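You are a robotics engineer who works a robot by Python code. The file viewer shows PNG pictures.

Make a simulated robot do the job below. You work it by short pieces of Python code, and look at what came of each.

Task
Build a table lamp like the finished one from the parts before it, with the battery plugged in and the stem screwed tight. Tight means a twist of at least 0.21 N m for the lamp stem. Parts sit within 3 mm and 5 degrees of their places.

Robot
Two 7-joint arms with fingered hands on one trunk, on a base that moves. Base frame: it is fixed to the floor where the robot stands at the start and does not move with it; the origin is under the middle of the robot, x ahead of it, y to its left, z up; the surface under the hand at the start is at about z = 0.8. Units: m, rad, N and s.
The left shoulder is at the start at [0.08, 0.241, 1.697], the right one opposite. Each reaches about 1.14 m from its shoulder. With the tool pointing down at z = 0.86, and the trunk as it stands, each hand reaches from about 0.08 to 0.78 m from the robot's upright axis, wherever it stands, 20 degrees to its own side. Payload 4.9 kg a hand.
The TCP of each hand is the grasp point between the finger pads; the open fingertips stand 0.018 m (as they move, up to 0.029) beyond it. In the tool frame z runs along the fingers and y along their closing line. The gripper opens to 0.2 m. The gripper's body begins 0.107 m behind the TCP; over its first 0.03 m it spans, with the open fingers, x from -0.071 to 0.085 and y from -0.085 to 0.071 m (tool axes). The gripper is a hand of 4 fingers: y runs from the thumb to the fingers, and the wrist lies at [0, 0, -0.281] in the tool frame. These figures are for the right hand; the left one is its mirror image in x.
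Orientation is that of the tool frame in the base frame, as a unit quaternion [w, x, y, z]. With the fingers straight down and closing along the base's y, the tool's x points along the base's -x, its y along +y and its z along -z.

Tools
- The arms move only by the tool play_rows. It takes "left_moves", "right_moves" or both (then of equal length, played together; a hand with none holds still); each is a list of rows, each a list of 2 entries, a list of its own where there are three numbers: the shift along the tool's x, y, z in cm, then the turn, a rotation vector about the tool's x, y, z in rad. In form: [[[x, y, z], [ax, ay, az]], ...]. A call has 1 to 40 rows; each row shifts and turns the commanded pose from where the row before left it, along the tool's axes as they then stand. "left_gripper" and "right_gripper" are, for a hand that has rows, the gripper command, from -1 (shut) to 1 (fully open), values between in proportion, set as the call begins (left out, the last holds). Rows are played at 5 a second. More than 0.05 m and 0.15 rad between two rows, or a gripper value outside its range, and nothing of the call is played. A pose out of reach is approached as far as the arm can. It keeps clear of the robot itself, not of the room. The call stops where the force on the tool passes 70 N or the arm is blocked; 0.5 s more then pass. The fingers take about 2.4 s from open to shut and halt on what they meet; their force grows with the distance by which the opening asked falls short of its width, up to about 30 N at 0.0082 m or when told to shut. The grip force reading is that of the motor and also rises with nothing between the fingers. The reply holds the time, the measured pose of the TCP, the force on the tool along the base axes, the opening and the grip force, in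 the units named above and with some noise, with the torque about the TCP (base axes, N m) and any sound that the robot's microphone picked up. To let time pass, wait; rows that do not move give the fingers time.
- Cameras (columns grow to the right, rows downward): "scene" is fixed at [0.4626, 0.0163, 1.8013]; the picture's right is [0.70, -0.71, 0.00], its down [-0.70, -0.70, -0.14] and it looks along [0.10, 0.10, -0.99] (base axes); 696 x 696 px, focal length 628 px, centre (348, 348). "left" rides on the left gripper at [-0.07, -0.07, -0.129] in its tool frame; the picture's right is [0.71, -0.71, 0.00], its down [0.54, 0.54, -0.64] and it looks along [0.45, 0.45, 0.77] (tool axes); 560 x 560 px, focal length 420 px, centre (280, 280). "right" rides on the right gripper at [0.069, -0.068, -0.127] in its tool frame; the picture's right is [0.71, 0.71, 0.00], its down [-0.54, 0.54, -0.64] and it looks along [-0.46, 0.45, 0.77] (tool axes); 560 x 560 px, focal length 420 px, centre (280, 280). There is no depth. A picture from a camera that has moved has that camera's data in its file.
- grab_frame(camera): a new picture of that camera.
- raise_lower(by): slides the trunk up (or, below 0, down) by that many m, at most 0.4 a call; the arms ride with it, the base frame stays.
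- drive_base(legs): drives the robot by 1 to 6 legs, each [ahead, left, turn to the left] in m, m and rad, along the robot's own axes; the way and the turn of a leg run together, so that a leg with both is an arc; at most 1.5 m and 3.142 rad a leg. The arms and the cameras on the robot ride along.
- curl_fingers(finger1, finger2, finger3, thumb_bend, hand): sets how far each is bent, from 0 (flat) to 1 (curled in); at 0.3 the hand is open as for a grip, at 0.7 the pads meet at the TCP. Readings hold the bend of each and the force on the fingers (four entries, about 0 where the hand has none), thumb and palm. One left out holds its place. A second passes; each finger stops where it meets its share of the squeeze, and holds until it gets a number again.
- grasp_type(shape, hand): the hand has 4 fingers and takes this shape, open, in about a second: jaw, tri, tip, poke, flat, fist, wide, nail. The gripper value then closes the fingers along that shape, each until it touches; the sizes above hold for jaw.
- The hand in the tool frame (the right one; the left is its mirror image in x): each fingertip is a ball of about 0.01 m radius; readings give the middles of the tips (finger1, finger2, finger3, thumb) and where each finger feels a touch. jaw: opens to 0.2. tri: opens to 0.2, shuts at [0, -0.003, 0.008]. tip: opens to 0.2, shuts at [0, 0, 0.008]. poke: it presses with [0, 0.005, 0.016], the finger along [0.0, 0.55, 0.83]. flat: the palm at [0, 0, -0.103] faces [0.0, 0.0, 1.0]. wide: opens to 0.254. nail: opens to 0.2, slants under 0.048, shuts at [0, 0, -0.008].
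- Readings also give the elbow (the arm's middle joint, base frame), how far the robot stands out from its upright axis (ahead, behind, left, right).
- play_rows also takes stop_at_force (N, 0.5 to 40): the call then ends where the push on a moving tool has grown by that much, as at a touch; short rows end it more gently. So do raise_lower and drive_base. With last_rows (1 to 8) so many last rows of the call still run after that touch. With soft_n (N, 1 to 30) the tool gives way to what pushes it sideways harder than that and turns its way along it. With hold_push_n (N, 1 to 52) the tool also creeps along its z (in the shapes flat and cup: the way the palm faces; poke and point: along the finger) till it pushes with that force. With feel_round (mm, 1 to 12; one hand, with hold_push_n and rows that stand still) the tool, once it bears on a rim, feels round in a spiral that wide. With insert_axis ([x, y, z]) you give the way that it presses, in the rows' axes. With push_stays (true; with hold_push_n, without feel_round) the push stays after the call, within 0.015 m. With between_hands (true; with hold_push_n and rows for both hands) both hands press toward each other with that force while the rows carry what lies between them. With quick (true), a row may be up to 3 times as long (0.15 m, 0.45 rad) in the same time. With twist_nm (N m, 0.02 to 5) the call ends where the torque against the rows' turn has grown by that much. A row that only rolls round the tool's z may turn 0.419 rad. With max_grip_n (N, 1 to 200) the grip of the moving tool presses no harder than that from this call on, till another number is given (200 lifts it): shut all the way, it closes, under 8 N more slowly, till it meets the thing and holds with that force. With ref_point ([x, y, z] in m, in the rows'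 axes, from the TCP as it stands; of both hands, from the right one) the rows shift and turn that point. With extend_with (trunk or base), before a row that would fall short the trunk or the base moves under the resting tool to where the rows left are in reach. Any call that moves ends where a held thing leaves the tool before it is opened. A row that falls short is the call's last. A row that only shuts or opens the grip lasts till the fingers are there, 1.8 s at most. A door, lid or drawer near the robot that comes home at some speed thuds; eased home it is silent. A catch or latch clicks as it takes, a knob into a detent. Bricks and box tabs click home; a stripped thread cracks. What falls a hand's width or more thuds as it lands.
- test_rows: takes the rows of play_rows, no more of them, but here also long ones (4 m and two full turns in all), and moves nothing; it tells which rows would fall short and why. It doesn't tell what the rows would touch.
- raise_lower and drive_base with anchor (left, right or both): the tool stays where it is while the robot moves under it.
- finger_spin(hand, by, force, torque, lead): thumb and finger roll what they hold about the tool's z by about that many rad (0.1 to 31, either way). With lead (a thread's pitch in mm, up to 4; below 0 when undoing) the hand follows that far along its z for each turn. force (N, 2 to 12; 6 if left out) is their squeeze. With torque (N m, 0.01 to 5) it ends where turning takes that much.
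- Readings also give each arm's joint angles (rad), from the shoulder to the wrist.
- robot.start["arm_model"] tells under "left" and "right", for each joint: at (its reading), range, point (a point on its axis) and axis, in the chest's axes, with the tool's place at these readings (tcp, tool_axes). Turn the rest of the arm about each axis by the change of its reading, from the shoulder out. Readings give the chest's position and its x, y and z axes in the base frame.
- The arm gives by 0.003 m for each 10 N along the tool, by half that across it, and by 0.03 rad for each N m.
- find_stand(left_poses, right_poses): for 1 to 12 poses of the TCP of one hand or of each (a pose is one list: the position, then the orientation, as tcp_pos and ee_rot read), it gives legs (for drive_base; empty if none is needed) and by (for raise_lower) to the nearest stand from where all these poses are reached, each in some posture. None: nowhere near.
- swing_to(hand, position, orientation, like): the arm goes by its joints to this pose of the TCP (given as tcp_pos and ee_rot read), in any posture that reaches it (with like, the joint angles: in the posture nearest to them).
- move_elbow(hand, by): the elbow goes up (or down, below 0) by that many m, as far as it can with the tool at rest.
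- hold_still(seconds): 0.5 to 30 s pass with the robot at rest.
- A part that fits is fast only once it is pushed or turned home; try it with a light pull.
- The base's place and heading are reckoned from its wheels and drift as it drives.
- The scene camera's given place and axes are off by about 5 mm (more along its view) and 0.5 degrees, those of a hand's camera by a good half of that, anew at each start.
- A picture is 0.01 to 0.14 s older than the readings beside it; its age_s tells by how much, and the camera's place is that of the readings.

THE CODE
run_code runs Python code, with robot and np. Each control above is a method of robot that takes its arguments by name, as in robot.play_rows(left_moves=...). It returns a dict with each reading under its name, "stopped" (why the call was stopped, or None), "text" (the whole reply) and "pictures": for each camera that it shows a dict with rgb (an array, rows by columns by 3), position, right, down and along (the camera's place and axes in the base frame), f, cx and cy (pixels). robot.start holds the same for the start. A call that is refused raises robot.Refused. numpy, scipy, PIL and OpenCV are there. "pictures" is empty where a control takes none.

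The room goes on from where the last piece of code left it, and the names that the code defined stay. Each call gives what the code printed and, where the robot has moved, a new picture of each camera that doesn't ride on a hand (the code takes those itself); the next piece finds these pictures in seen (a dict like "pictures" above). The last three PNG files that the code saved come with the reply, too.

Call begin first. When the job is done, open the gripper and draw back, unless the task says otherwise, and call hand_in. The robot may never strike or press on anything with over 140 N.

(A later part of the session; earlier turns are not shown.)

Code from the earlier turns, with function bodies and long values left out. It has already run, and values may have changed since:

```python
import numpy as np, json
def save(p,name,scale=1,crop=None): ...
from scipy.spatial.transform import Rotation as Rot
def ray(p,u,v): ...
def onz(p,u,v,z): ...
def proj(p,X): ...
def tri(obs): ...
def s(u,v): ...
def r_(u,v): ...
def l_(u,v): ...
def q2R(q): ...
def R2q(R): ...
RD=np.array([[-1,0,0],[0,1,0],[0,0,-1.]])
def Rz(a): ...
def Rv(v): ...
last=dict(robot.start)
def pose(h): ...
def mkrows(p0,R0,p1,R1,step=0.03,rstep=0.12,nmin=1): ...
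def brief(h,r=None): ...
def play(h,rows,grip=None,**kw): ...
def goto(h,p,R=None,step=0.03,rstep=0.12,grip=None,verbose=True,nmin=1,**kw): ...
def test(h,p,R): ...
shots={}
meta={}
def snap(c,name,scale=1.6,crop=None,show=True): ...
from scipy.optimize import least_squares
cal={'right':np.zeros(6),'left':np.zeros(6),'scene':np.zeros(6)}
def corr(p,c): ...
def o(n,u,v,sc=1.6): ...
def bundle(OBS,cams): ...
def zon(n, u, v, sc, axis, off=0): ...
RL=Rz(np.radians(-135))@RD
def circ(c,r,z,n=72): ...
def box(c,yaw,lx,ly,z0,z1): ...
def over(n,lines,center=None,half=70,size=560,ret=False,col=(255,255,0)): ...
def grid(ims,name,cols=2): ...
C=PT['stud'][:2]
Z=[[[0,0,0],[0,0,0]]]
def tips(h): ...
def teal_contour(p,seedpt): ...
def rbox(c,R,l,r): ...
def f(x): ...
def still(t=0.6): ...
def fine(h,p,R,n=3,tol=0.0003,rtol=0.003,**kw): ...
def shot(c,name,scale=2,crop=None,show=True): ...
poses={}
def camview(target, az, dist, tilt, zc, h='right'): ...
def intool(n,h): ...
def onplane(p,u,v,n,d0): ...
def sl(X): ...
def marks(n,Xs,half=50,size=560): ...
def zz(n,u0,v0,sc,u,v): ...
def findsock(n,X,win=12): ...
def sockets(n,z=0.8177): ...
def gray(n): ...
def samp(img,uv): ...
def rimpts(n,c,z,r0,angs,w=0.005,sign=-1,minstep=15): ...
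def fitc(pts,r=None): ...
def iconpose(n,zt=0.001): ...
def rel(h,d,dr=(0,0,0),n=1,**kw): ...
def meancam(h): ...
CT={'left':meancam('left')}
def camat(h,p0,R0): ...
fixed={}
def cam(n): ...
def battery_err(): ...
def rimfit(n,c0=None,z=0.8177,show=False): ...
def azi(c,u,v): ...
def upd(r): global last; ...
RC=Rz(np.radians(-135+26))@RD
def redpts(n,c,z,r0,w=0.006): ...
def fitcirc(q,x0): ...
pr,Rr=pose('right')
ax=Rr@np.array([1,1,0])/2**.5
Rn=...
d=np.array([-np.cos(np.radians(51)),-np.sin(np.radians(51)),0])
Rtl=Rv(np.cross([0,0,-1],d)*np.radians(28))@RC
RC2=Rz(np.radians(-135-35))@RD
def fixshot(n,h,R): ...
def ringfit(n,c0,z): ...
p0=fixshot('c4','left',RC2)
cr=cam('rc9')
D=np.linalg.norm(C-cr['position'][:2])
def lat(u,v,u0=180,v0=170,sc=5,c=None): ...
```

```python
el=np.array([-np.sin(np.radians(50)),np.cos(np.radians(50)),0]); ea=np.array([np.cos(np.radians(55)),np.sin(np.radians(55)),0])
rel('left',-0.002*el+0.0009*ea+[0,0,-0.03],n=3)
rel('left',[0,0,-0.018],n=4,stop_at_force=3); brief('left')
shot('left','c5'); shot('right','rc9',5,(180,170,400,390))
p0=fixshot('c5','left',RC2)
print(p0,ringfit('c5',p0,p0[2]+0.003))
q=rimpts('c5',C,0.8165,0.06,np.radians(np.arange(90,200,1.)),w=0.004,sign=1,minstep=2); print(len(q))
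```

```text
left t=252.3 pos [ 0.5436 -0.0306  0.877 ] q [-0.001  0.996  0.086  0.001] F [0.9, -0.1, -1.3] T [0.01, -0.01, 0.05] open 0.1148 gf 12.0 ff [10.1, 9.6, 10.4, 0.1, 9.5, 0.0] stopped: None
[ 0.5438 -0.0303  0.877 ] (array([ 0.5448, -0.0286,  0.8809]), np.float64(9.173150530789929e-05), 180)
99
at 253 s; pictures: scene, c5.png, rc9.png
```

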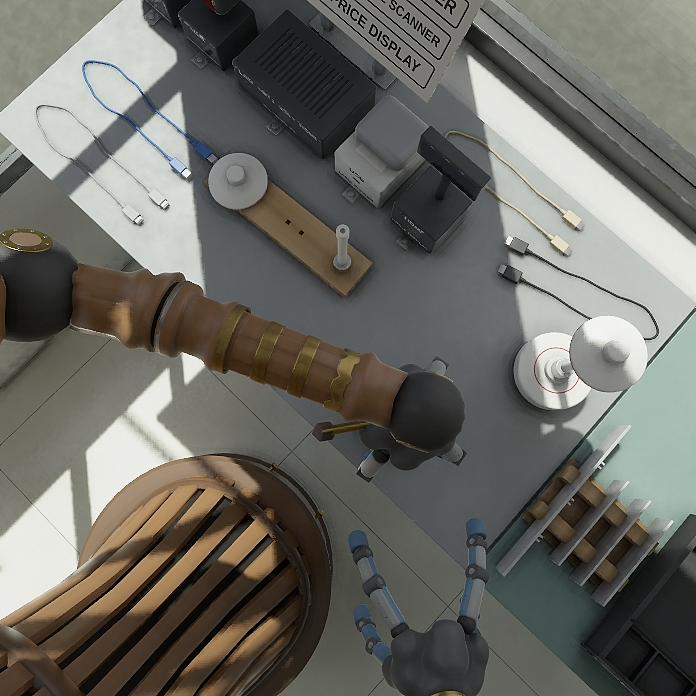

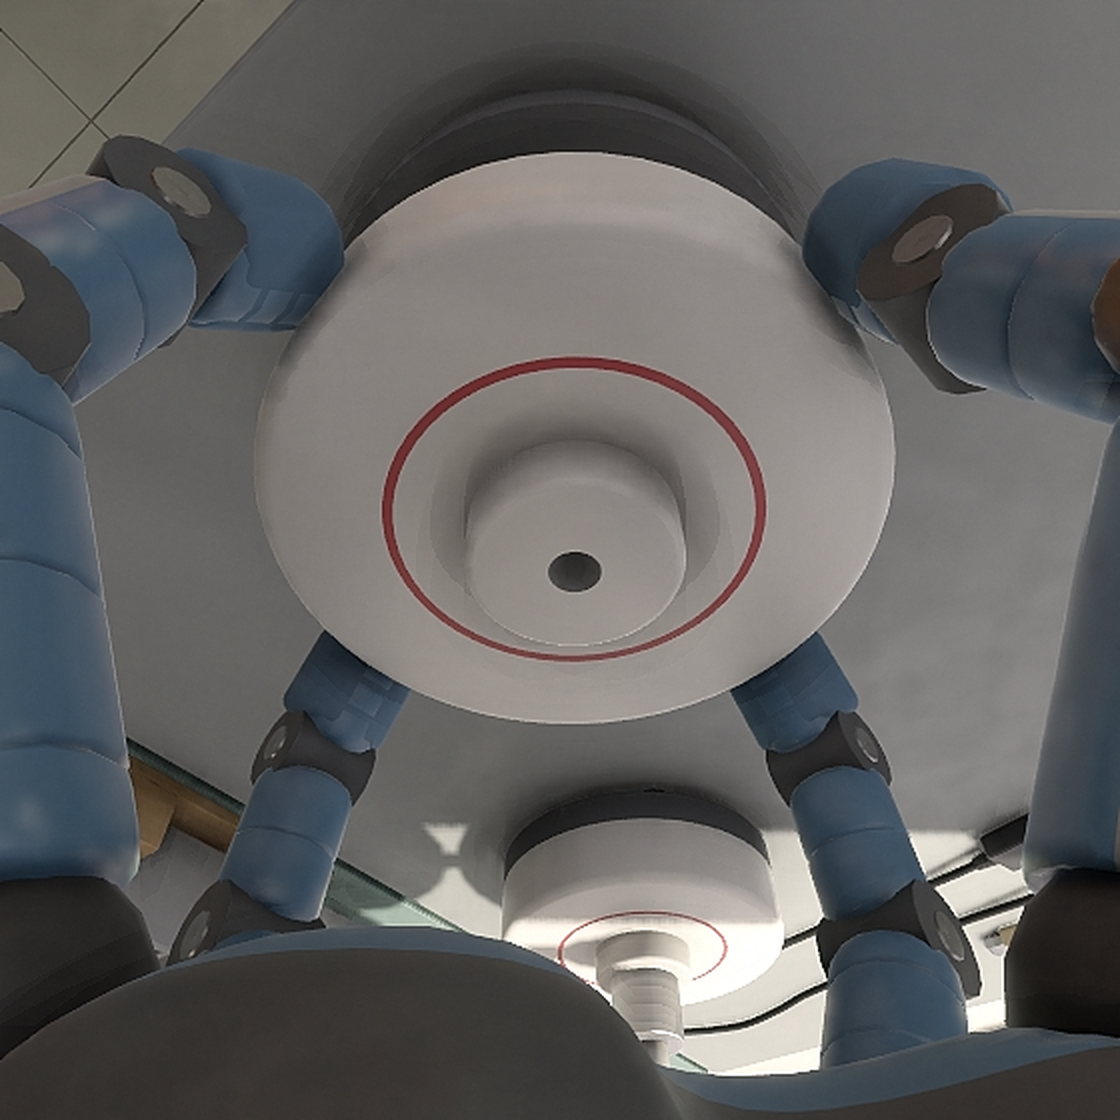

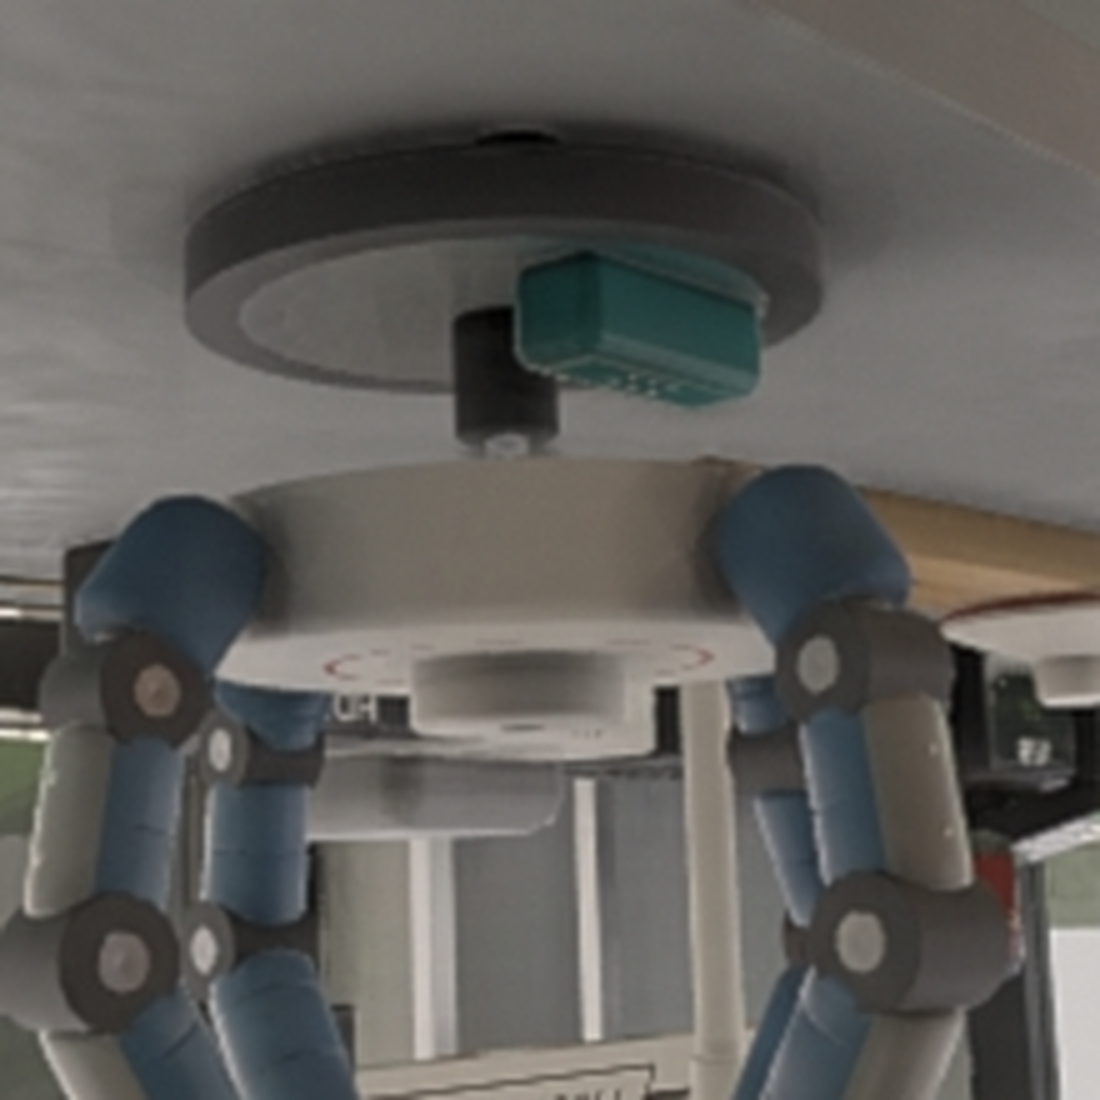

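```python
cr=cam('rc9')
print('hole',lat(522,727),'ring',(lat(325,668)+lat(713,657))/2,'post',(lat(455,400)+lat(557,400))/2)
print(fitcirc(q,np.r_[C,0.06]))
s_=least_squares(lambda x:np.linalg.norm(q-x[:2],axis=1)-0.06,C,loss='cauchy',f_scale=0.0003,x_scale=0.001); print(s_.x, (s_.x-[0.5448,-0.0286])@ea[:2],(s_.x-[0.5448,-0.0286])@el[:2])
over('c5',[np.c_[q,np.full(len(q),0.8165)]],half=130,size=900).save('g1.png')
```

```text
hole [341.0213   0.8944] ring [340.8525   0.8827] post [340.1343   0.8327]
(array([ 0.5441, -0.0285,  0.06  ]), np.float64(0.0005347108032774724), 99)
[ 0.5441 -0.0285] -0.00032718836860826106 0.000624419612351763
Traceback (most recent call last):
  File "code51", line 6, in <module>
    over('c5',[np.c_[q,np.full(len(q),0.8165)]],half=130,size=900).save('g1.png')
    ~~~~^^^^^^^^^^^^^^^^^^^^^^^^^^^^^^^^^^^^^^^^^^^^^^^^^^^^^^^^^^
  File "code15", line 17, in over
    im=Image.fromarray(np.asarray(p['rgb']).astype(np.uint8)).crop((u0,v0,u0+2*half,v0+2*half)).resize((size,size),Image.LANCZOS)
                                  ~^^^^^^^
KeyError: 'rgb'
at 253 s; pictures: none, as the robot has not moved
```

```python
def cam(n): return dict(fixed[n],rgb=shots[n]['rgb']) if n in fixed else corr(shots[n],cal[meta[n]])
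rel('left',-0.0003*el-0.0003*ea+[0,0,-0.002])
r=play('left',[[[0,0,0.15],[0,0,0]]]*28,stop_at_force=3); brief('left')
shot('left','c6',1.5); print(last['left_mean force']); shot('right','rc9',5,(180,170,400,390))
```

```text
left t=260.0 pos [ 0.5437 -0.0295  0.8376] q [-0.001  0.996  0.087  0.001] F [0.0, -0.6, -0.6] T [0.0, -0.07, -0.03] open 0.1148 gf 12.0 ff [10.9, 9.8, 10.7, 0.0, 10.0, 0.1] stopped: stopped in row 27 (left hand): the force on the tool changed by as much as was asked; the commanded pose now lies on the row's line, as far along as the tool got
[0.53, 0.12, -0.03]
at 261 s; pictures: scene, c6.png, rc9.png
```

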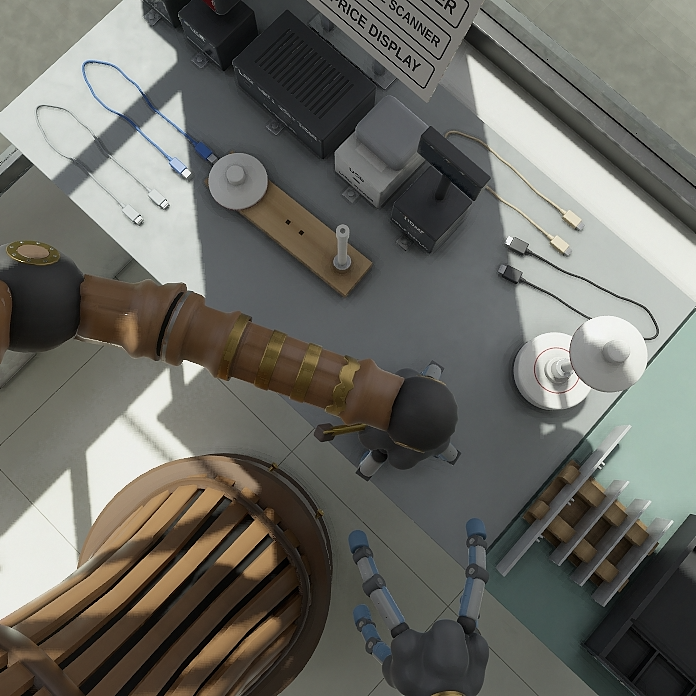

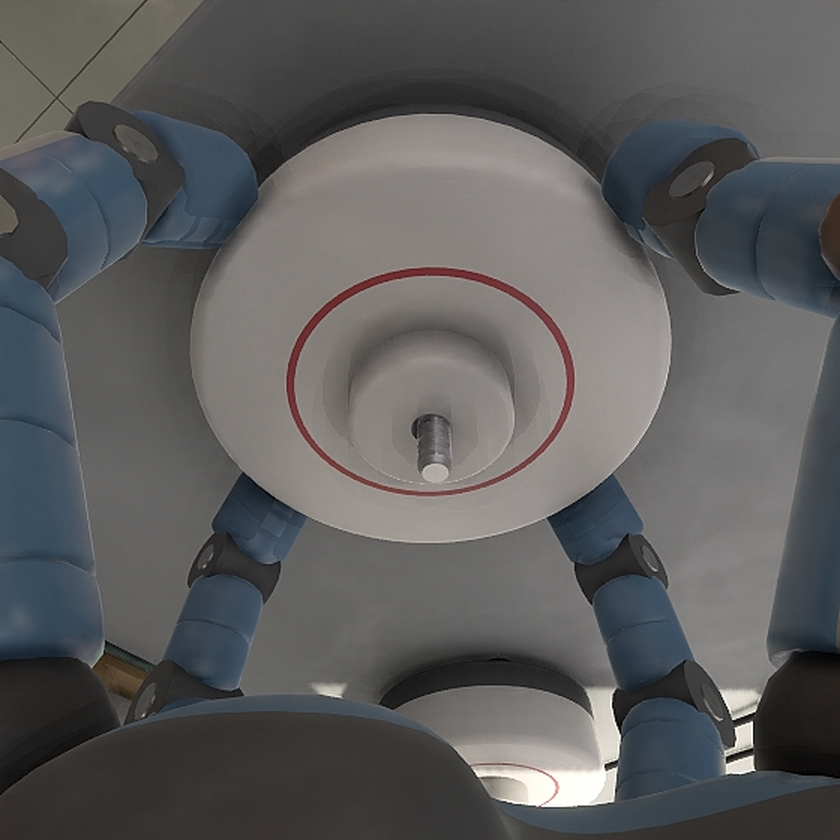

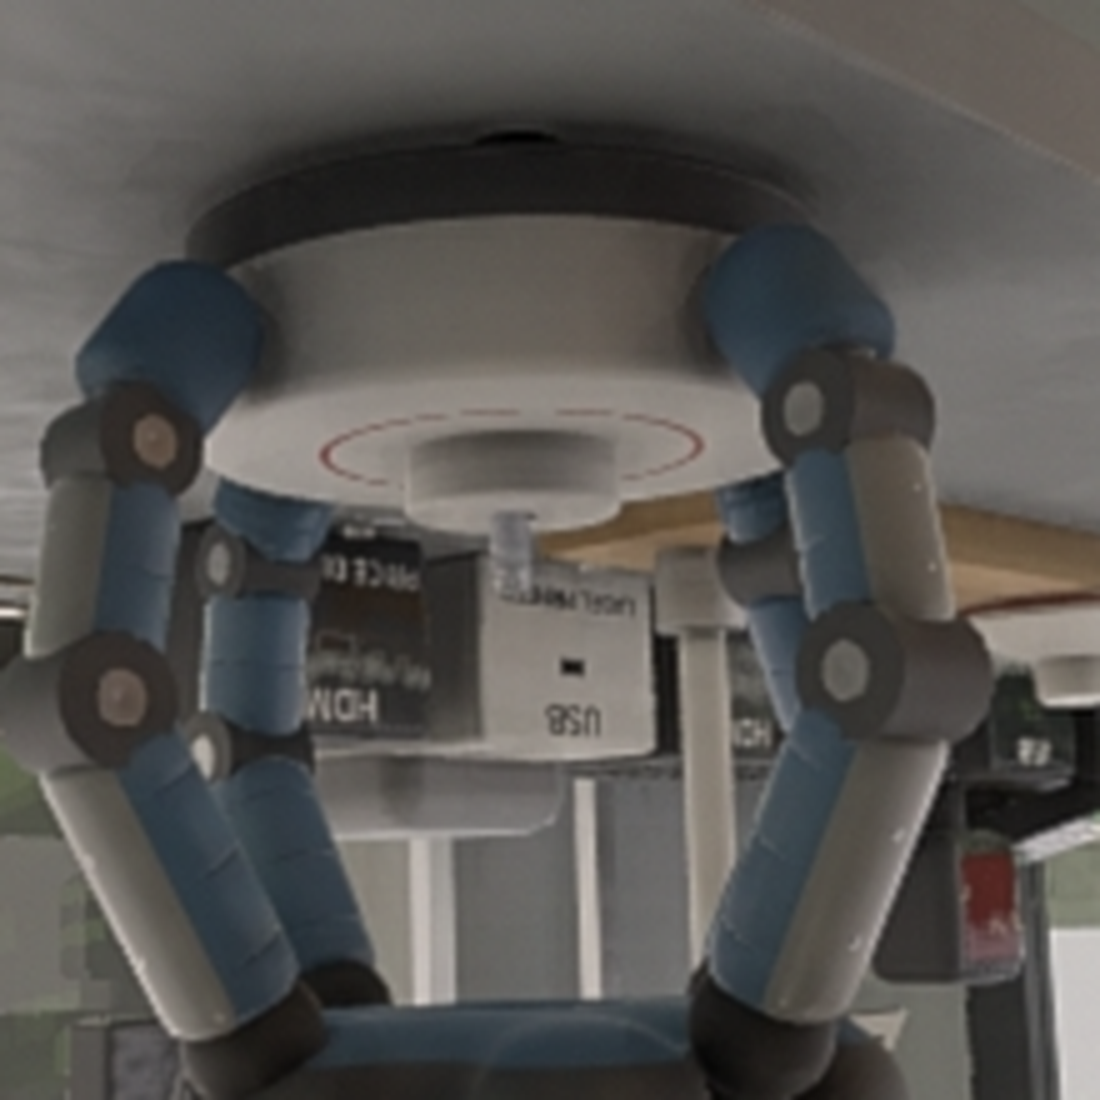

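```python
rel('left',0.0003*ea)
for i in range(3):
    play('left',[[[0,0,0.1],[0,0,0]]]); still(0.5); print(last['left_tcp_pos'],last['left_mean force'])
play('left',[[[0,0,-0.1],[0,0,0]]]*2); still(0.5); print(last['left_tcp_pos'],last['left_mean force'])
play('left',Z*5,0.5); brief('left')
play('left',[[[0,0,-1.0],[0,0,0]]]*7,stop_at_force=5); brief('left')
shot('left','c7',1.5); shot('right','rc10',5,(180,170,400,390))
p0=fixshot('c7','left',RC2); print(ringfit('c7',C,0.841))
```

```text
[0.5437, -0.0297, 0.8375] [-0.34, 0.2, 1.45]
[0.5438, -0.0297, 0.8373] [-0.82, 0.95, 4.81]
[0.5437, -0.0297, 0.8372] [0.17, -0.54, 6.79]
[0.5435, -0.0293, 0.8374] [0.2, -0.87, 2.75]
left t=267.7 pos [ 0.5422 -0.0295  0.8375] q [-0.001  0.996  0.087  0.001] F [0.8, -0.2, -0.7] T [-0.01, 0.0, -0.03] open 0.1469 gf 0.1 ff [0.0, 0.0, 0.0, 0.0, 0.1, 0.0] stopped: None
left t=270.9 pos [ 0.5446 -0.0299  0.9073] q [-0.001  0.996  0.087  0.001] F [-0.5, 0.0, 0.1] T [0.0, 0.0, 0.0] open 0.147 gf 0.0 ff [0.1, 0.0, 0.0, 0.1, 0.0, 0.0] stopped: None
(array([ 0.5436, -0.0277,  0.8414]), np.float64(5.4668310811465316e-05), 180)
at 272 s; pictures: scene, c7.png, rc10.png
```

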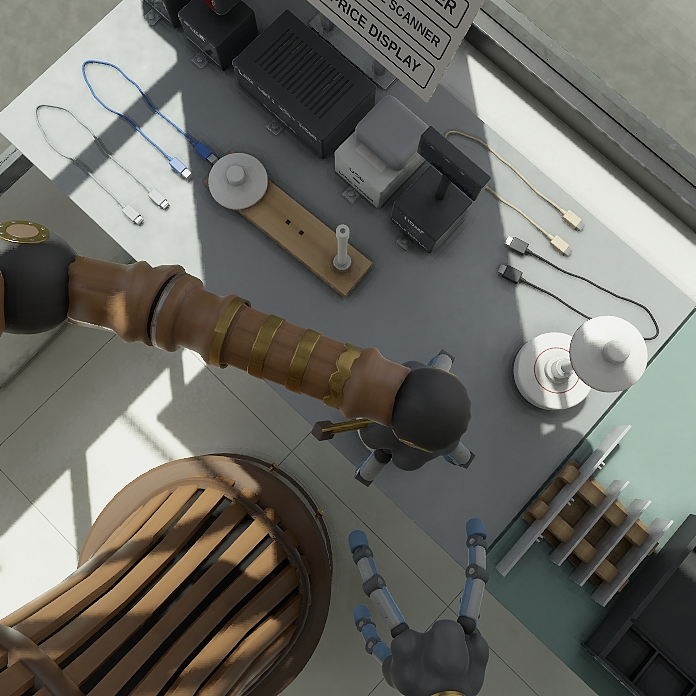

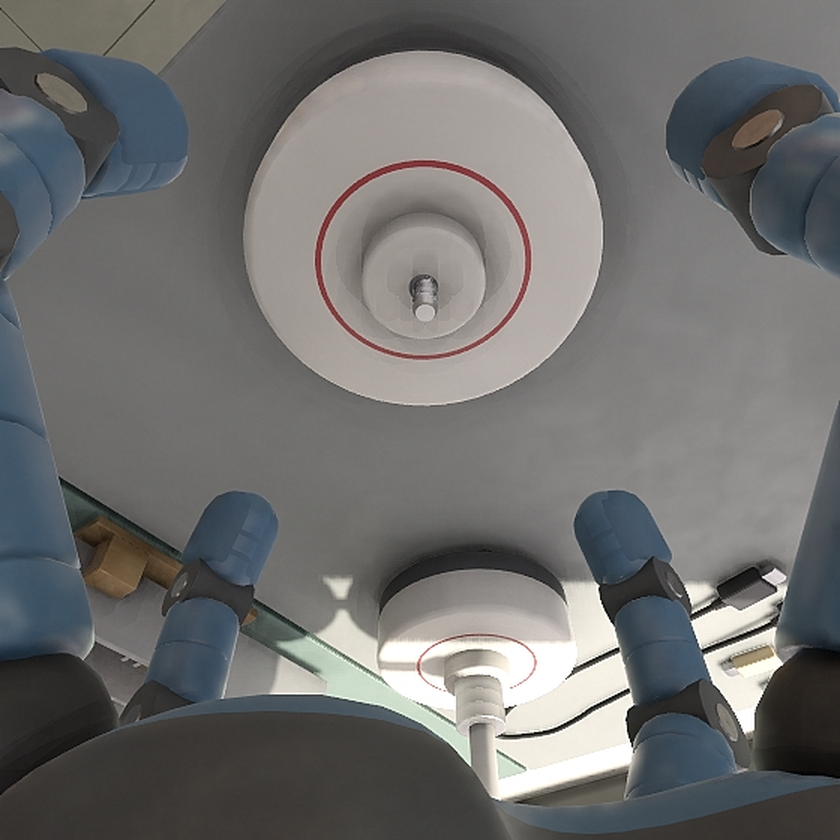

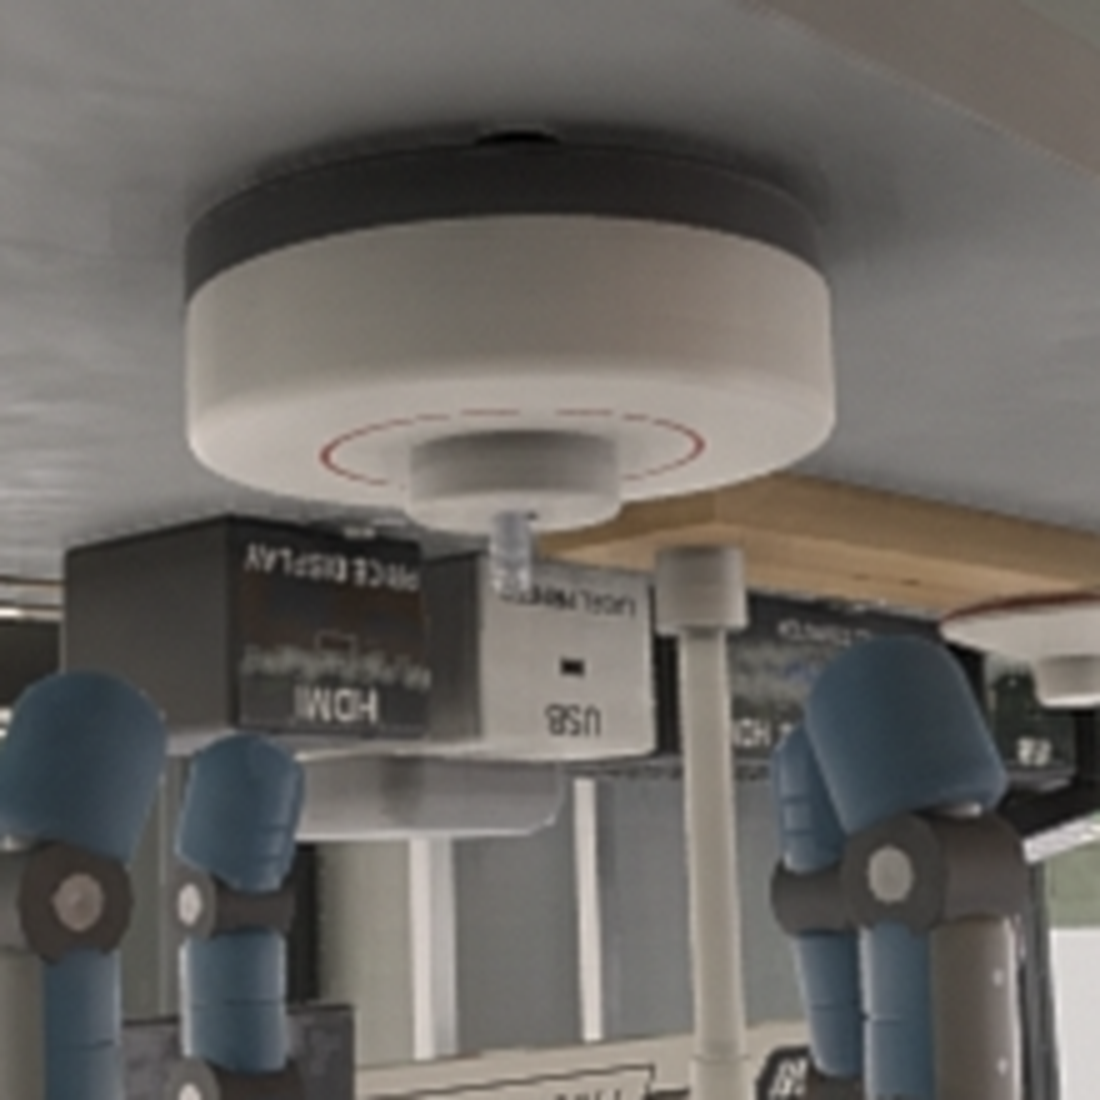

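```python
CB=np.array([0.5436,-0.0285])
goto('left',[0.544,-0.03,1.06],RL)
play('left',Z*6,-0.35)
goto('left',[0.60,0.2046,1.06],RL)
shot('left','s1',1.5)
goto('left',[0.6614,0.2046,1.05],RL)
shot('left','s2',1.5)
goto('left',[0.6614,0.2046,1.025],RL)
shot('left','s3',2); shot('right','rs0',show=False)
print(last['left_joint angles'])
```

```text
left t=273.8 pos [ 0.5441 -0.0308  1.0605] q [0.002 0.923 0.384 0.001] F [0.4, -0.7, -0.1] T [0.03, 0.0, 0.01] open 0.147 gf 0.1 ff [0.0, 0.0, 0.0, 0.1, 0.0, 0.0] stopped: None
left t=278.9 pos [0.5992 0.205  1.0598] q [0.003 0.924 0.383 0.   ] F [0.1, 0.3, 0.7] T [-0.01, -0.01, -0.05] open 0.0655 gf 0.1 ff [0.0, 0.0, 0.1, 0.0, 0.1, 0.1] stopped: None
left t=280.5 pos [0.6609 0.2048 1.0496] q [-0.004  0.924  0.382 -0.005] F [-0.5, -1.0, 0.2] T [0.02, 0.04, -0.02] open 0.0655 gf 0.0 ff [0.1, 0.0, 0.1, 0.1, 0.0, 0.0] stopped: None
left t=282.2 pos [0.6603 0.2044 1.0241] q [ 0.     0.924  0.382 -0.002] F [0.6, -0.1, 0.8] T [-0.01, 0.0, -0.01] open 0.0655 gf 0.0 ff [0.0, 0.0, 0.0, 0.0, 0.0, 0.1] stopped: None
[0.848, 1.007, -1.595, 1.717, 1.011, -1.625, 0.077]
at 283 s; pictures: scene, s1.png, s2.png, s3.png
```

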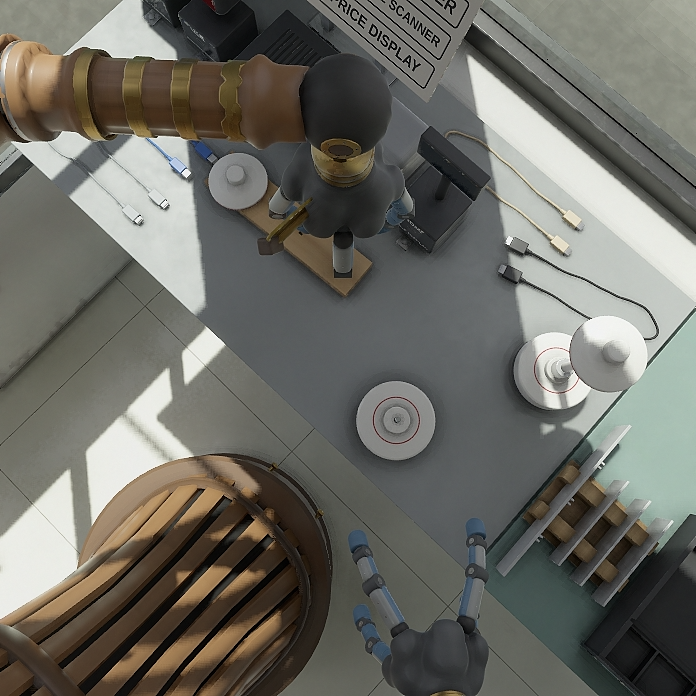

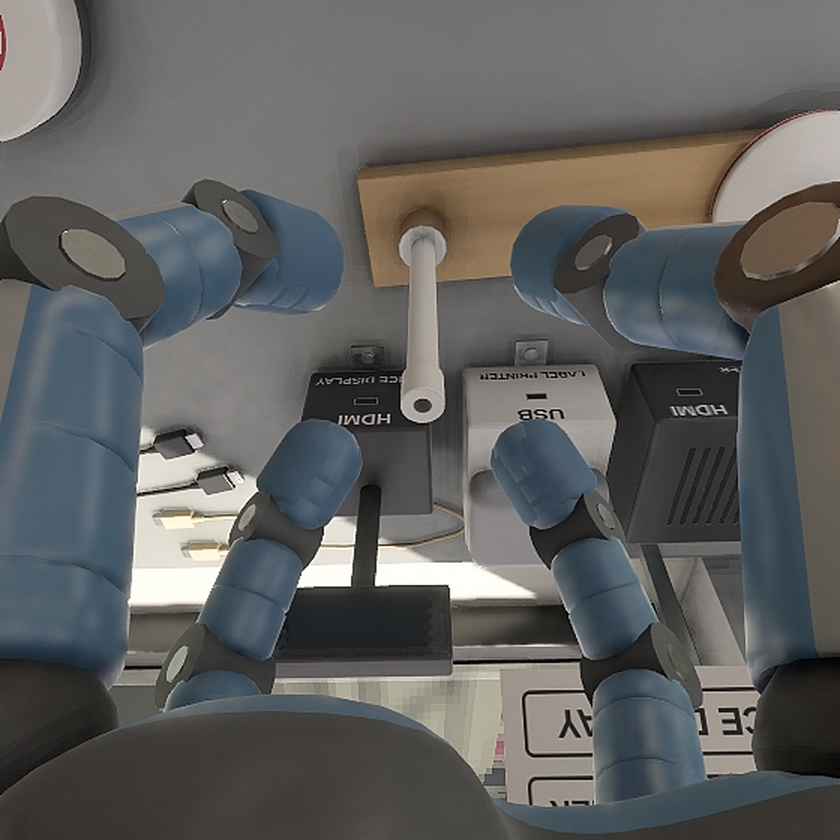

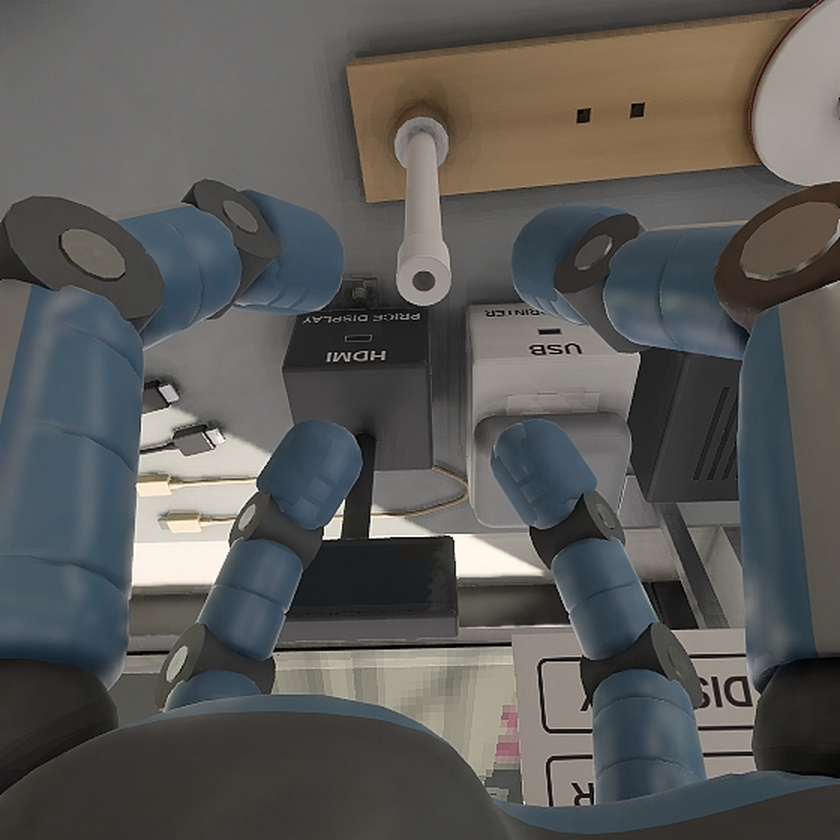

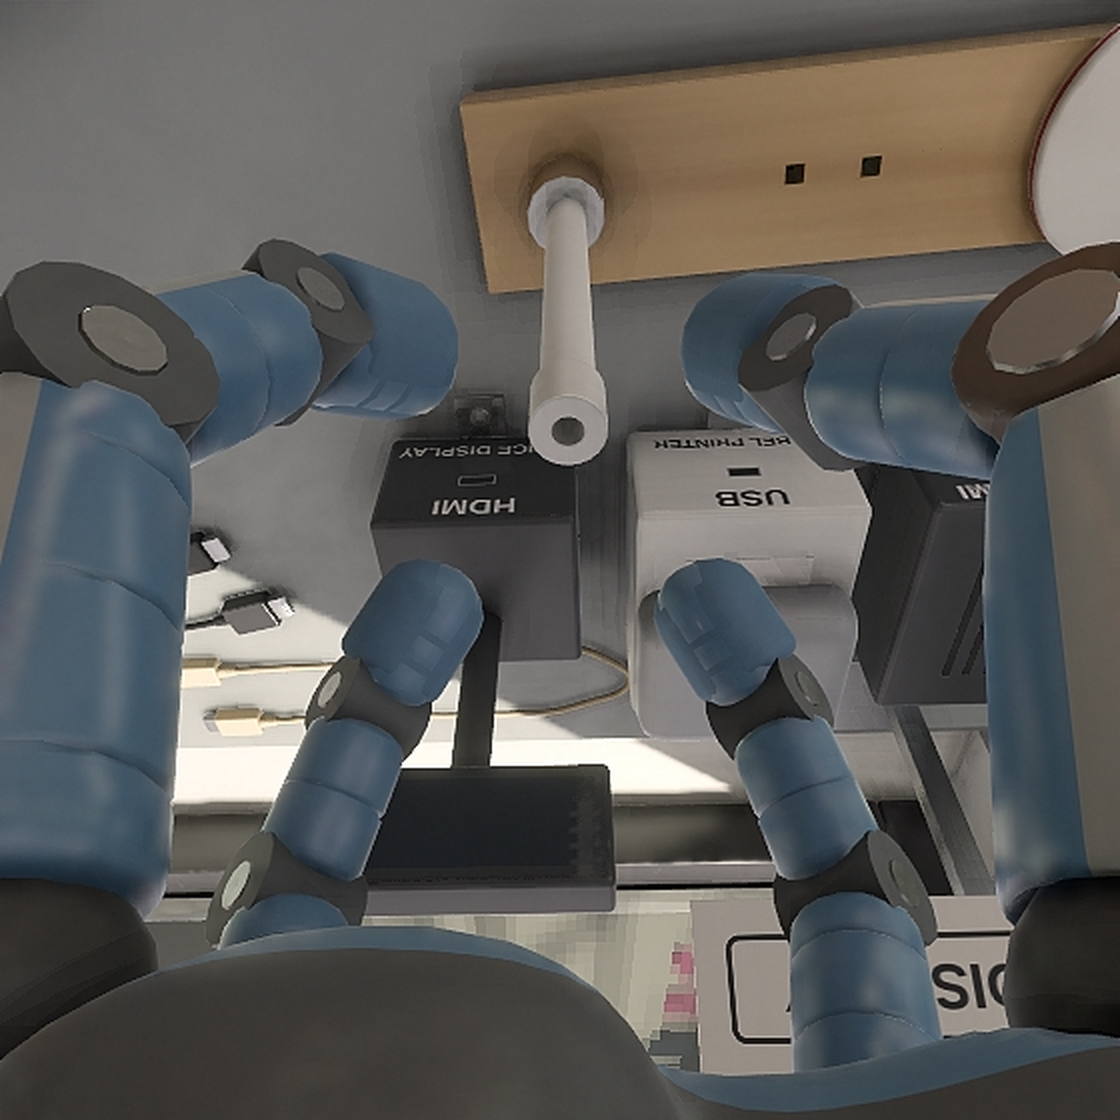

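```python
for n in ['s1','s2','s3']: pp=fixshot(n,'left',q2R(poses[n]['left_ee_rot']))
X,e=tri([o('s1',423,404,1.5),o('s2',423.5,280.5,1.5),o('s3',568,430.5,2)]); print(X,e); ST=X
X2,e=tri([o('s1',422.5,246,1.5),o('s2',421.5,143,1.5),o('s3',566,213,2)]); print(X2,e)
print('tcp',pp, last['left_elbow'])
for z in (0.988,0.99,0.992): print(onz(*o('s3',568,430.5,2),z)-pp)
print(onz(*o('s3',566,213,2),0.842)-pp)
lines=[circ(ST,0.009,ST[2]),circ(ST,0.009,ST[2]-0.02),circ(ST,0.0135,0.842),circ(ST,0.0135,0.82)]
grid([over(n,lines,half=110) for n in ['s1','s3','rs0','rc10']],'g1')
```

```text
[0.6611 0.2054 0.9894] [[0.3, 0.1], [-0.6, 0.1], [0.2, -0.2]]
[0.6575 0.2051 0.8478] [[0.5, -0.0], [-0.6, -0.4], [0.0, 0.5]]
tcp [0.6605 0.2043 1.0242] [0.363, 0.4964, 1.3074]
[ 0.0016  0.0011 -0.0362]
[ 0.0004  0.0011 -0.0342]
[-0.0008  0.0011 -0.0322]
[-0.0015  0.0008 -0.1822]
at 283 s; pictures: g1.png
```

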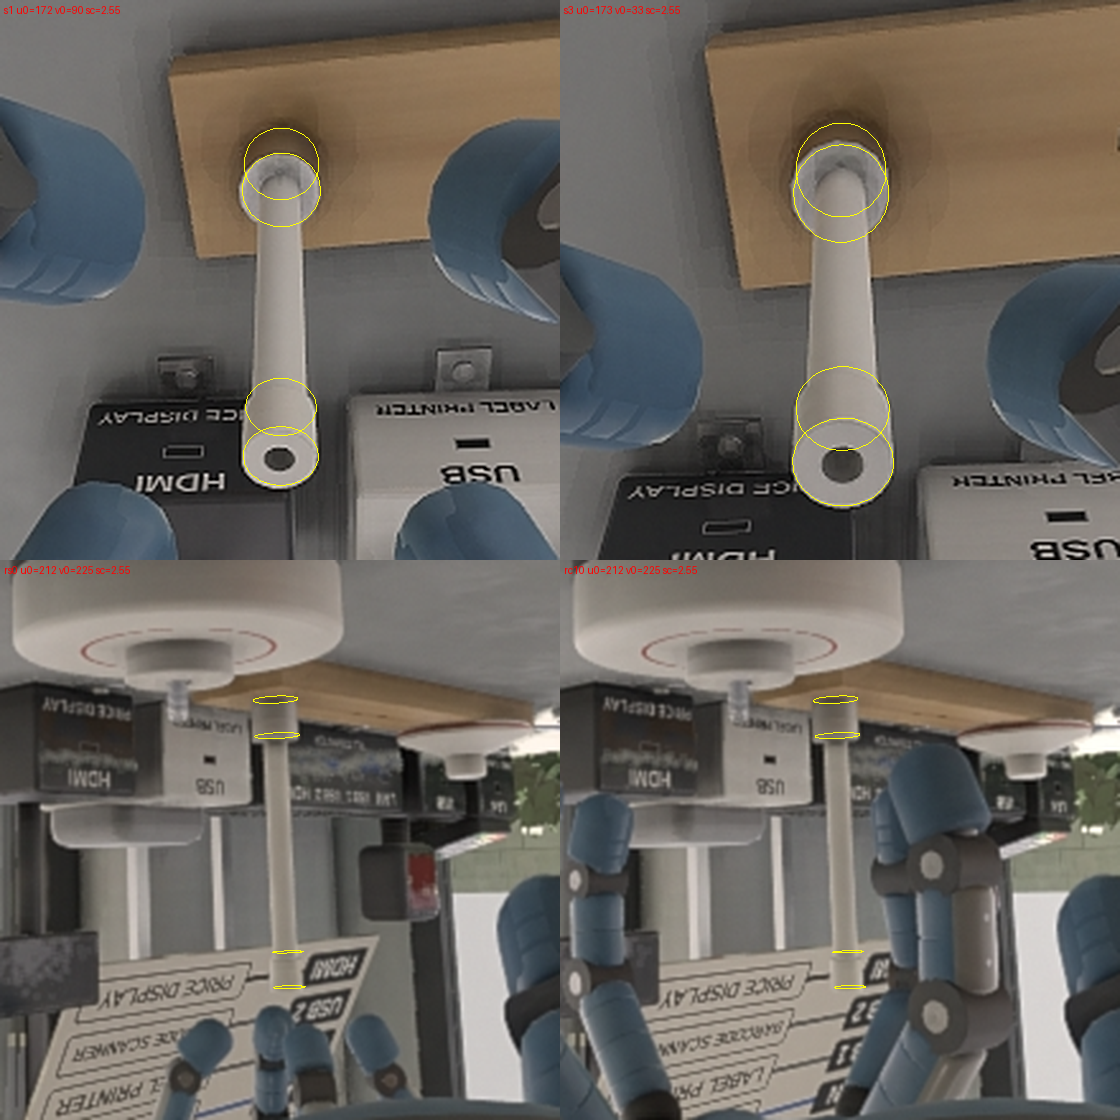

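```python
play('left',Z*4,-0.55)
rel('left',[0.0,0.0006,-0.037],n=8,stop_at_force=3); brief('left')
shot('left','s4',1.5)
play('left',Z*8,-1,max_grip_n=6); still(); brief('left'); print(last['left_mean force'],last['left_fingertips'],last.get('left_touch'))
shot('left','s5',2); shot('right','rs1',show=False)
grid([over(n,lines,half=110) for n in ['rs0','rs1']],'g1')
```

```text
left t=287.6 pos [0.6599 0.2053 0.9893] q [ 0.     0.924  0.382 -0.002] F [-0.8, 0.4, -0.1] T [-0.01, -0.01, 0.01] open 0.0455 gf 0.0 ff [0.0, 0.1, 0.0, 0.0, 0.0, 0.0] stopped: None
left t=291.9 pos [0.66   0.2054 0.9897] q [ 0.     0.924  0.382 -0.002] F [-0.5, 0.9, 0.4] T [-0.03, -0.02, -0.01] open 0.0112 gf 5.6 ff [5.3, 5.4, 4.0, 0.1, 5.2, 0.1] stopped: None
[-0.19, -0.05, 0.01] [[-0.0165, -0.0003, 0.0088], [0.0, 0.0168, 0.0088], [0.0162, 0.0001, 0.0076], [-0.0002, -0.0156, 0.0083]] [[-0.0091, 0.0003, 0.0091], [-0.0015, 0.0109, 0.0073], [0.0094, -0.0002, 0.0078], [0.0014, -0.0076, 0.0072]]
at 293 s; pictures: scene, s4.png, s5.png, g1.png
```

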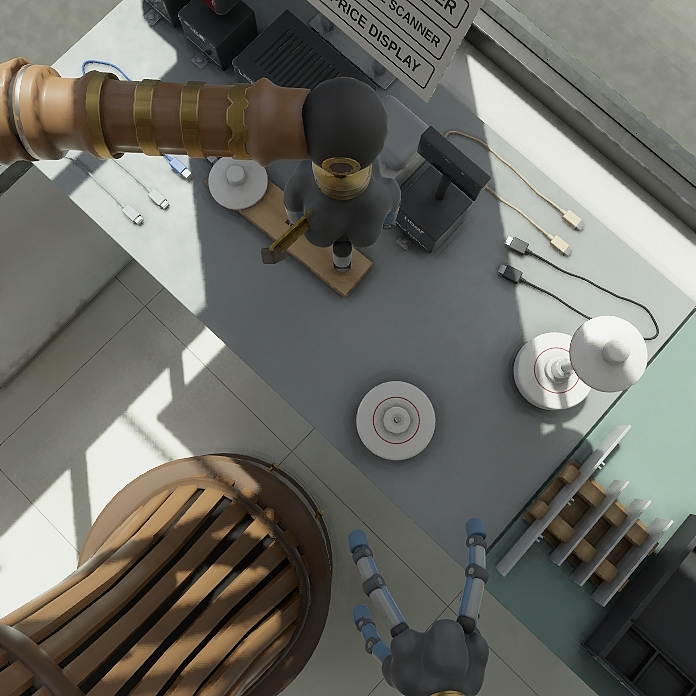

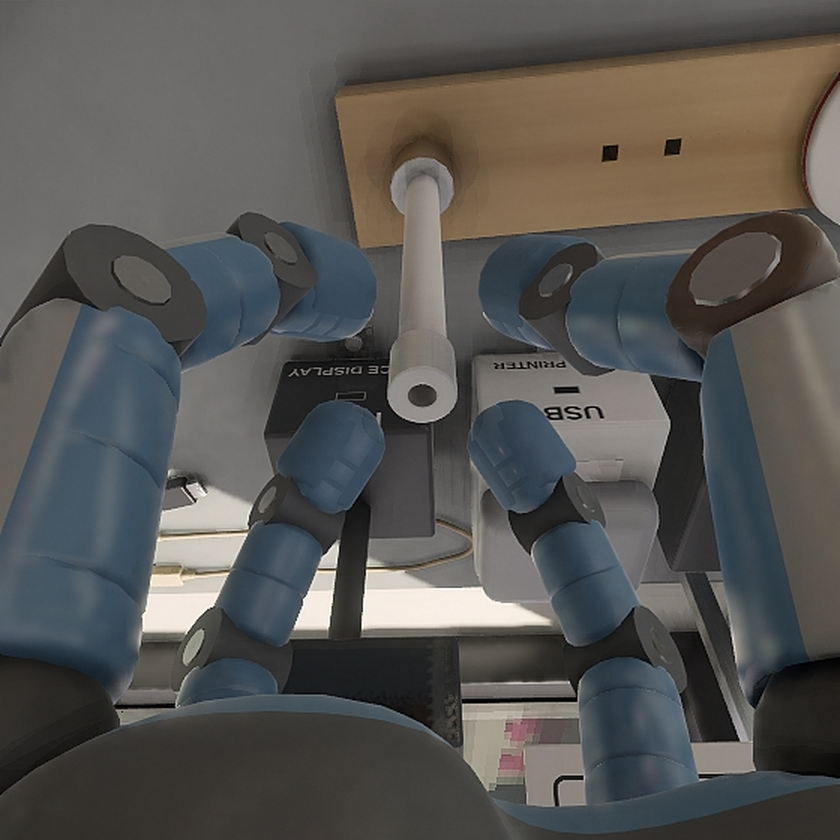

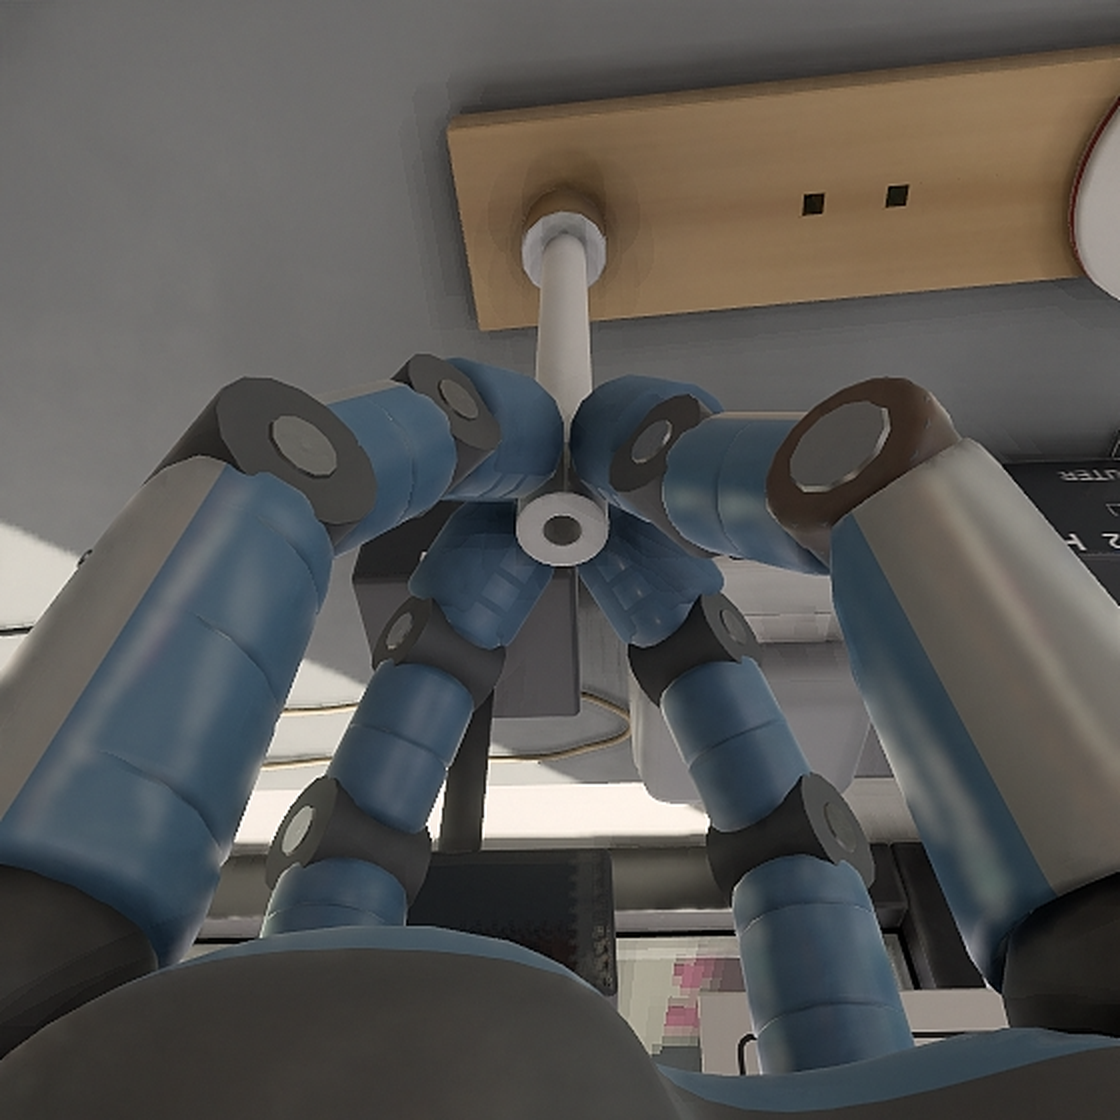

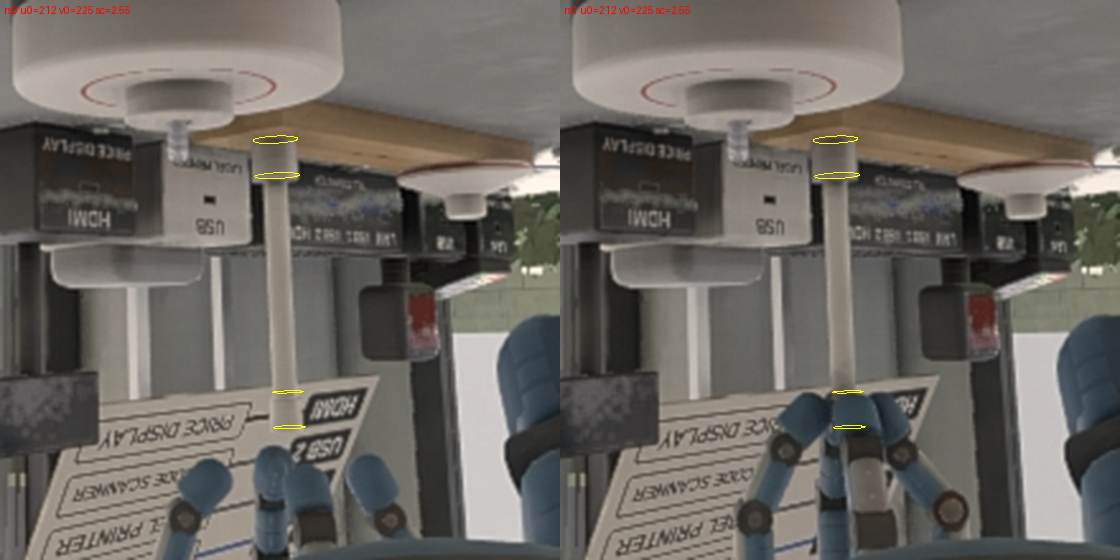

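```python
play('left',Z*5,-1,max_grip_n=20); still(); brief('left'); print(last['left_mean force'],last['left_fingertips'],last.get('left_touch'))
r=play('left',[[[0,0,-0.3],[0,0,0]]]*10,stop_at_force=8); brief('left')
if not r['stopped']:
    r=play('left',[[[0,0,-1],[0,0,0]]]*5,stop_at_force=8); brief('left')
shot('left','s6',2); print(last['left_mean force']); shot('right','rs2',2)
```

```text
left t=294.8 pos [0.66   0.2053 0.9896] q [ 0.     0.924  0.382 -0.002] F [-0.1, -0.3, 0.0] T [-0.01, -0.03, -0.01] open 0.0111 gf 13.9 ff [13.3, 14.0, 11.9, 0.0, 13.0, 0.0] stopped: None
[0.53, 0.25, 0.15] [[-0.0156, 0.0007, 0.0081], [0.0002, 0.0169, 0.0083], [0.0156, 0.0016, 0.0067], [-0.0006, -0.0141, 0.0083]] [[-0.0086, 0.0012, 0.0081], [-0.0007, 0.0103, 0.0085], [0.0091, -0.0002, 0.0086], [0.0008, -0.0066, 0.0082]]
left t=297.2 pos [0.6609 0.2055 1.0183] q [ 0.001  0.924  0.383 -0.001] F [-0.7, 0.3, -1.1] T [-0.01, 0.03, 0.04] open 0.0108 gf 19.9 ff [18.6, 19.7, 17.3, 0.1, 19.0, 0.1] stopped: None
left t=299.6 pos [0.6589 0.2068 1.0693] q [ 0.     0.924  0.383 -0.001] F [0.0, 0.0, -1.0] T [0.0, 0.0, 0.02] open 0.0107 gf 19.7 ff [18.3, 20.2, 17.2, 0.0, 18.5, 0.1] stopped: None
[-0.04, -0.2, -0.39]
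at 301 s; pictures: scene, s6.png, rs2.png
```

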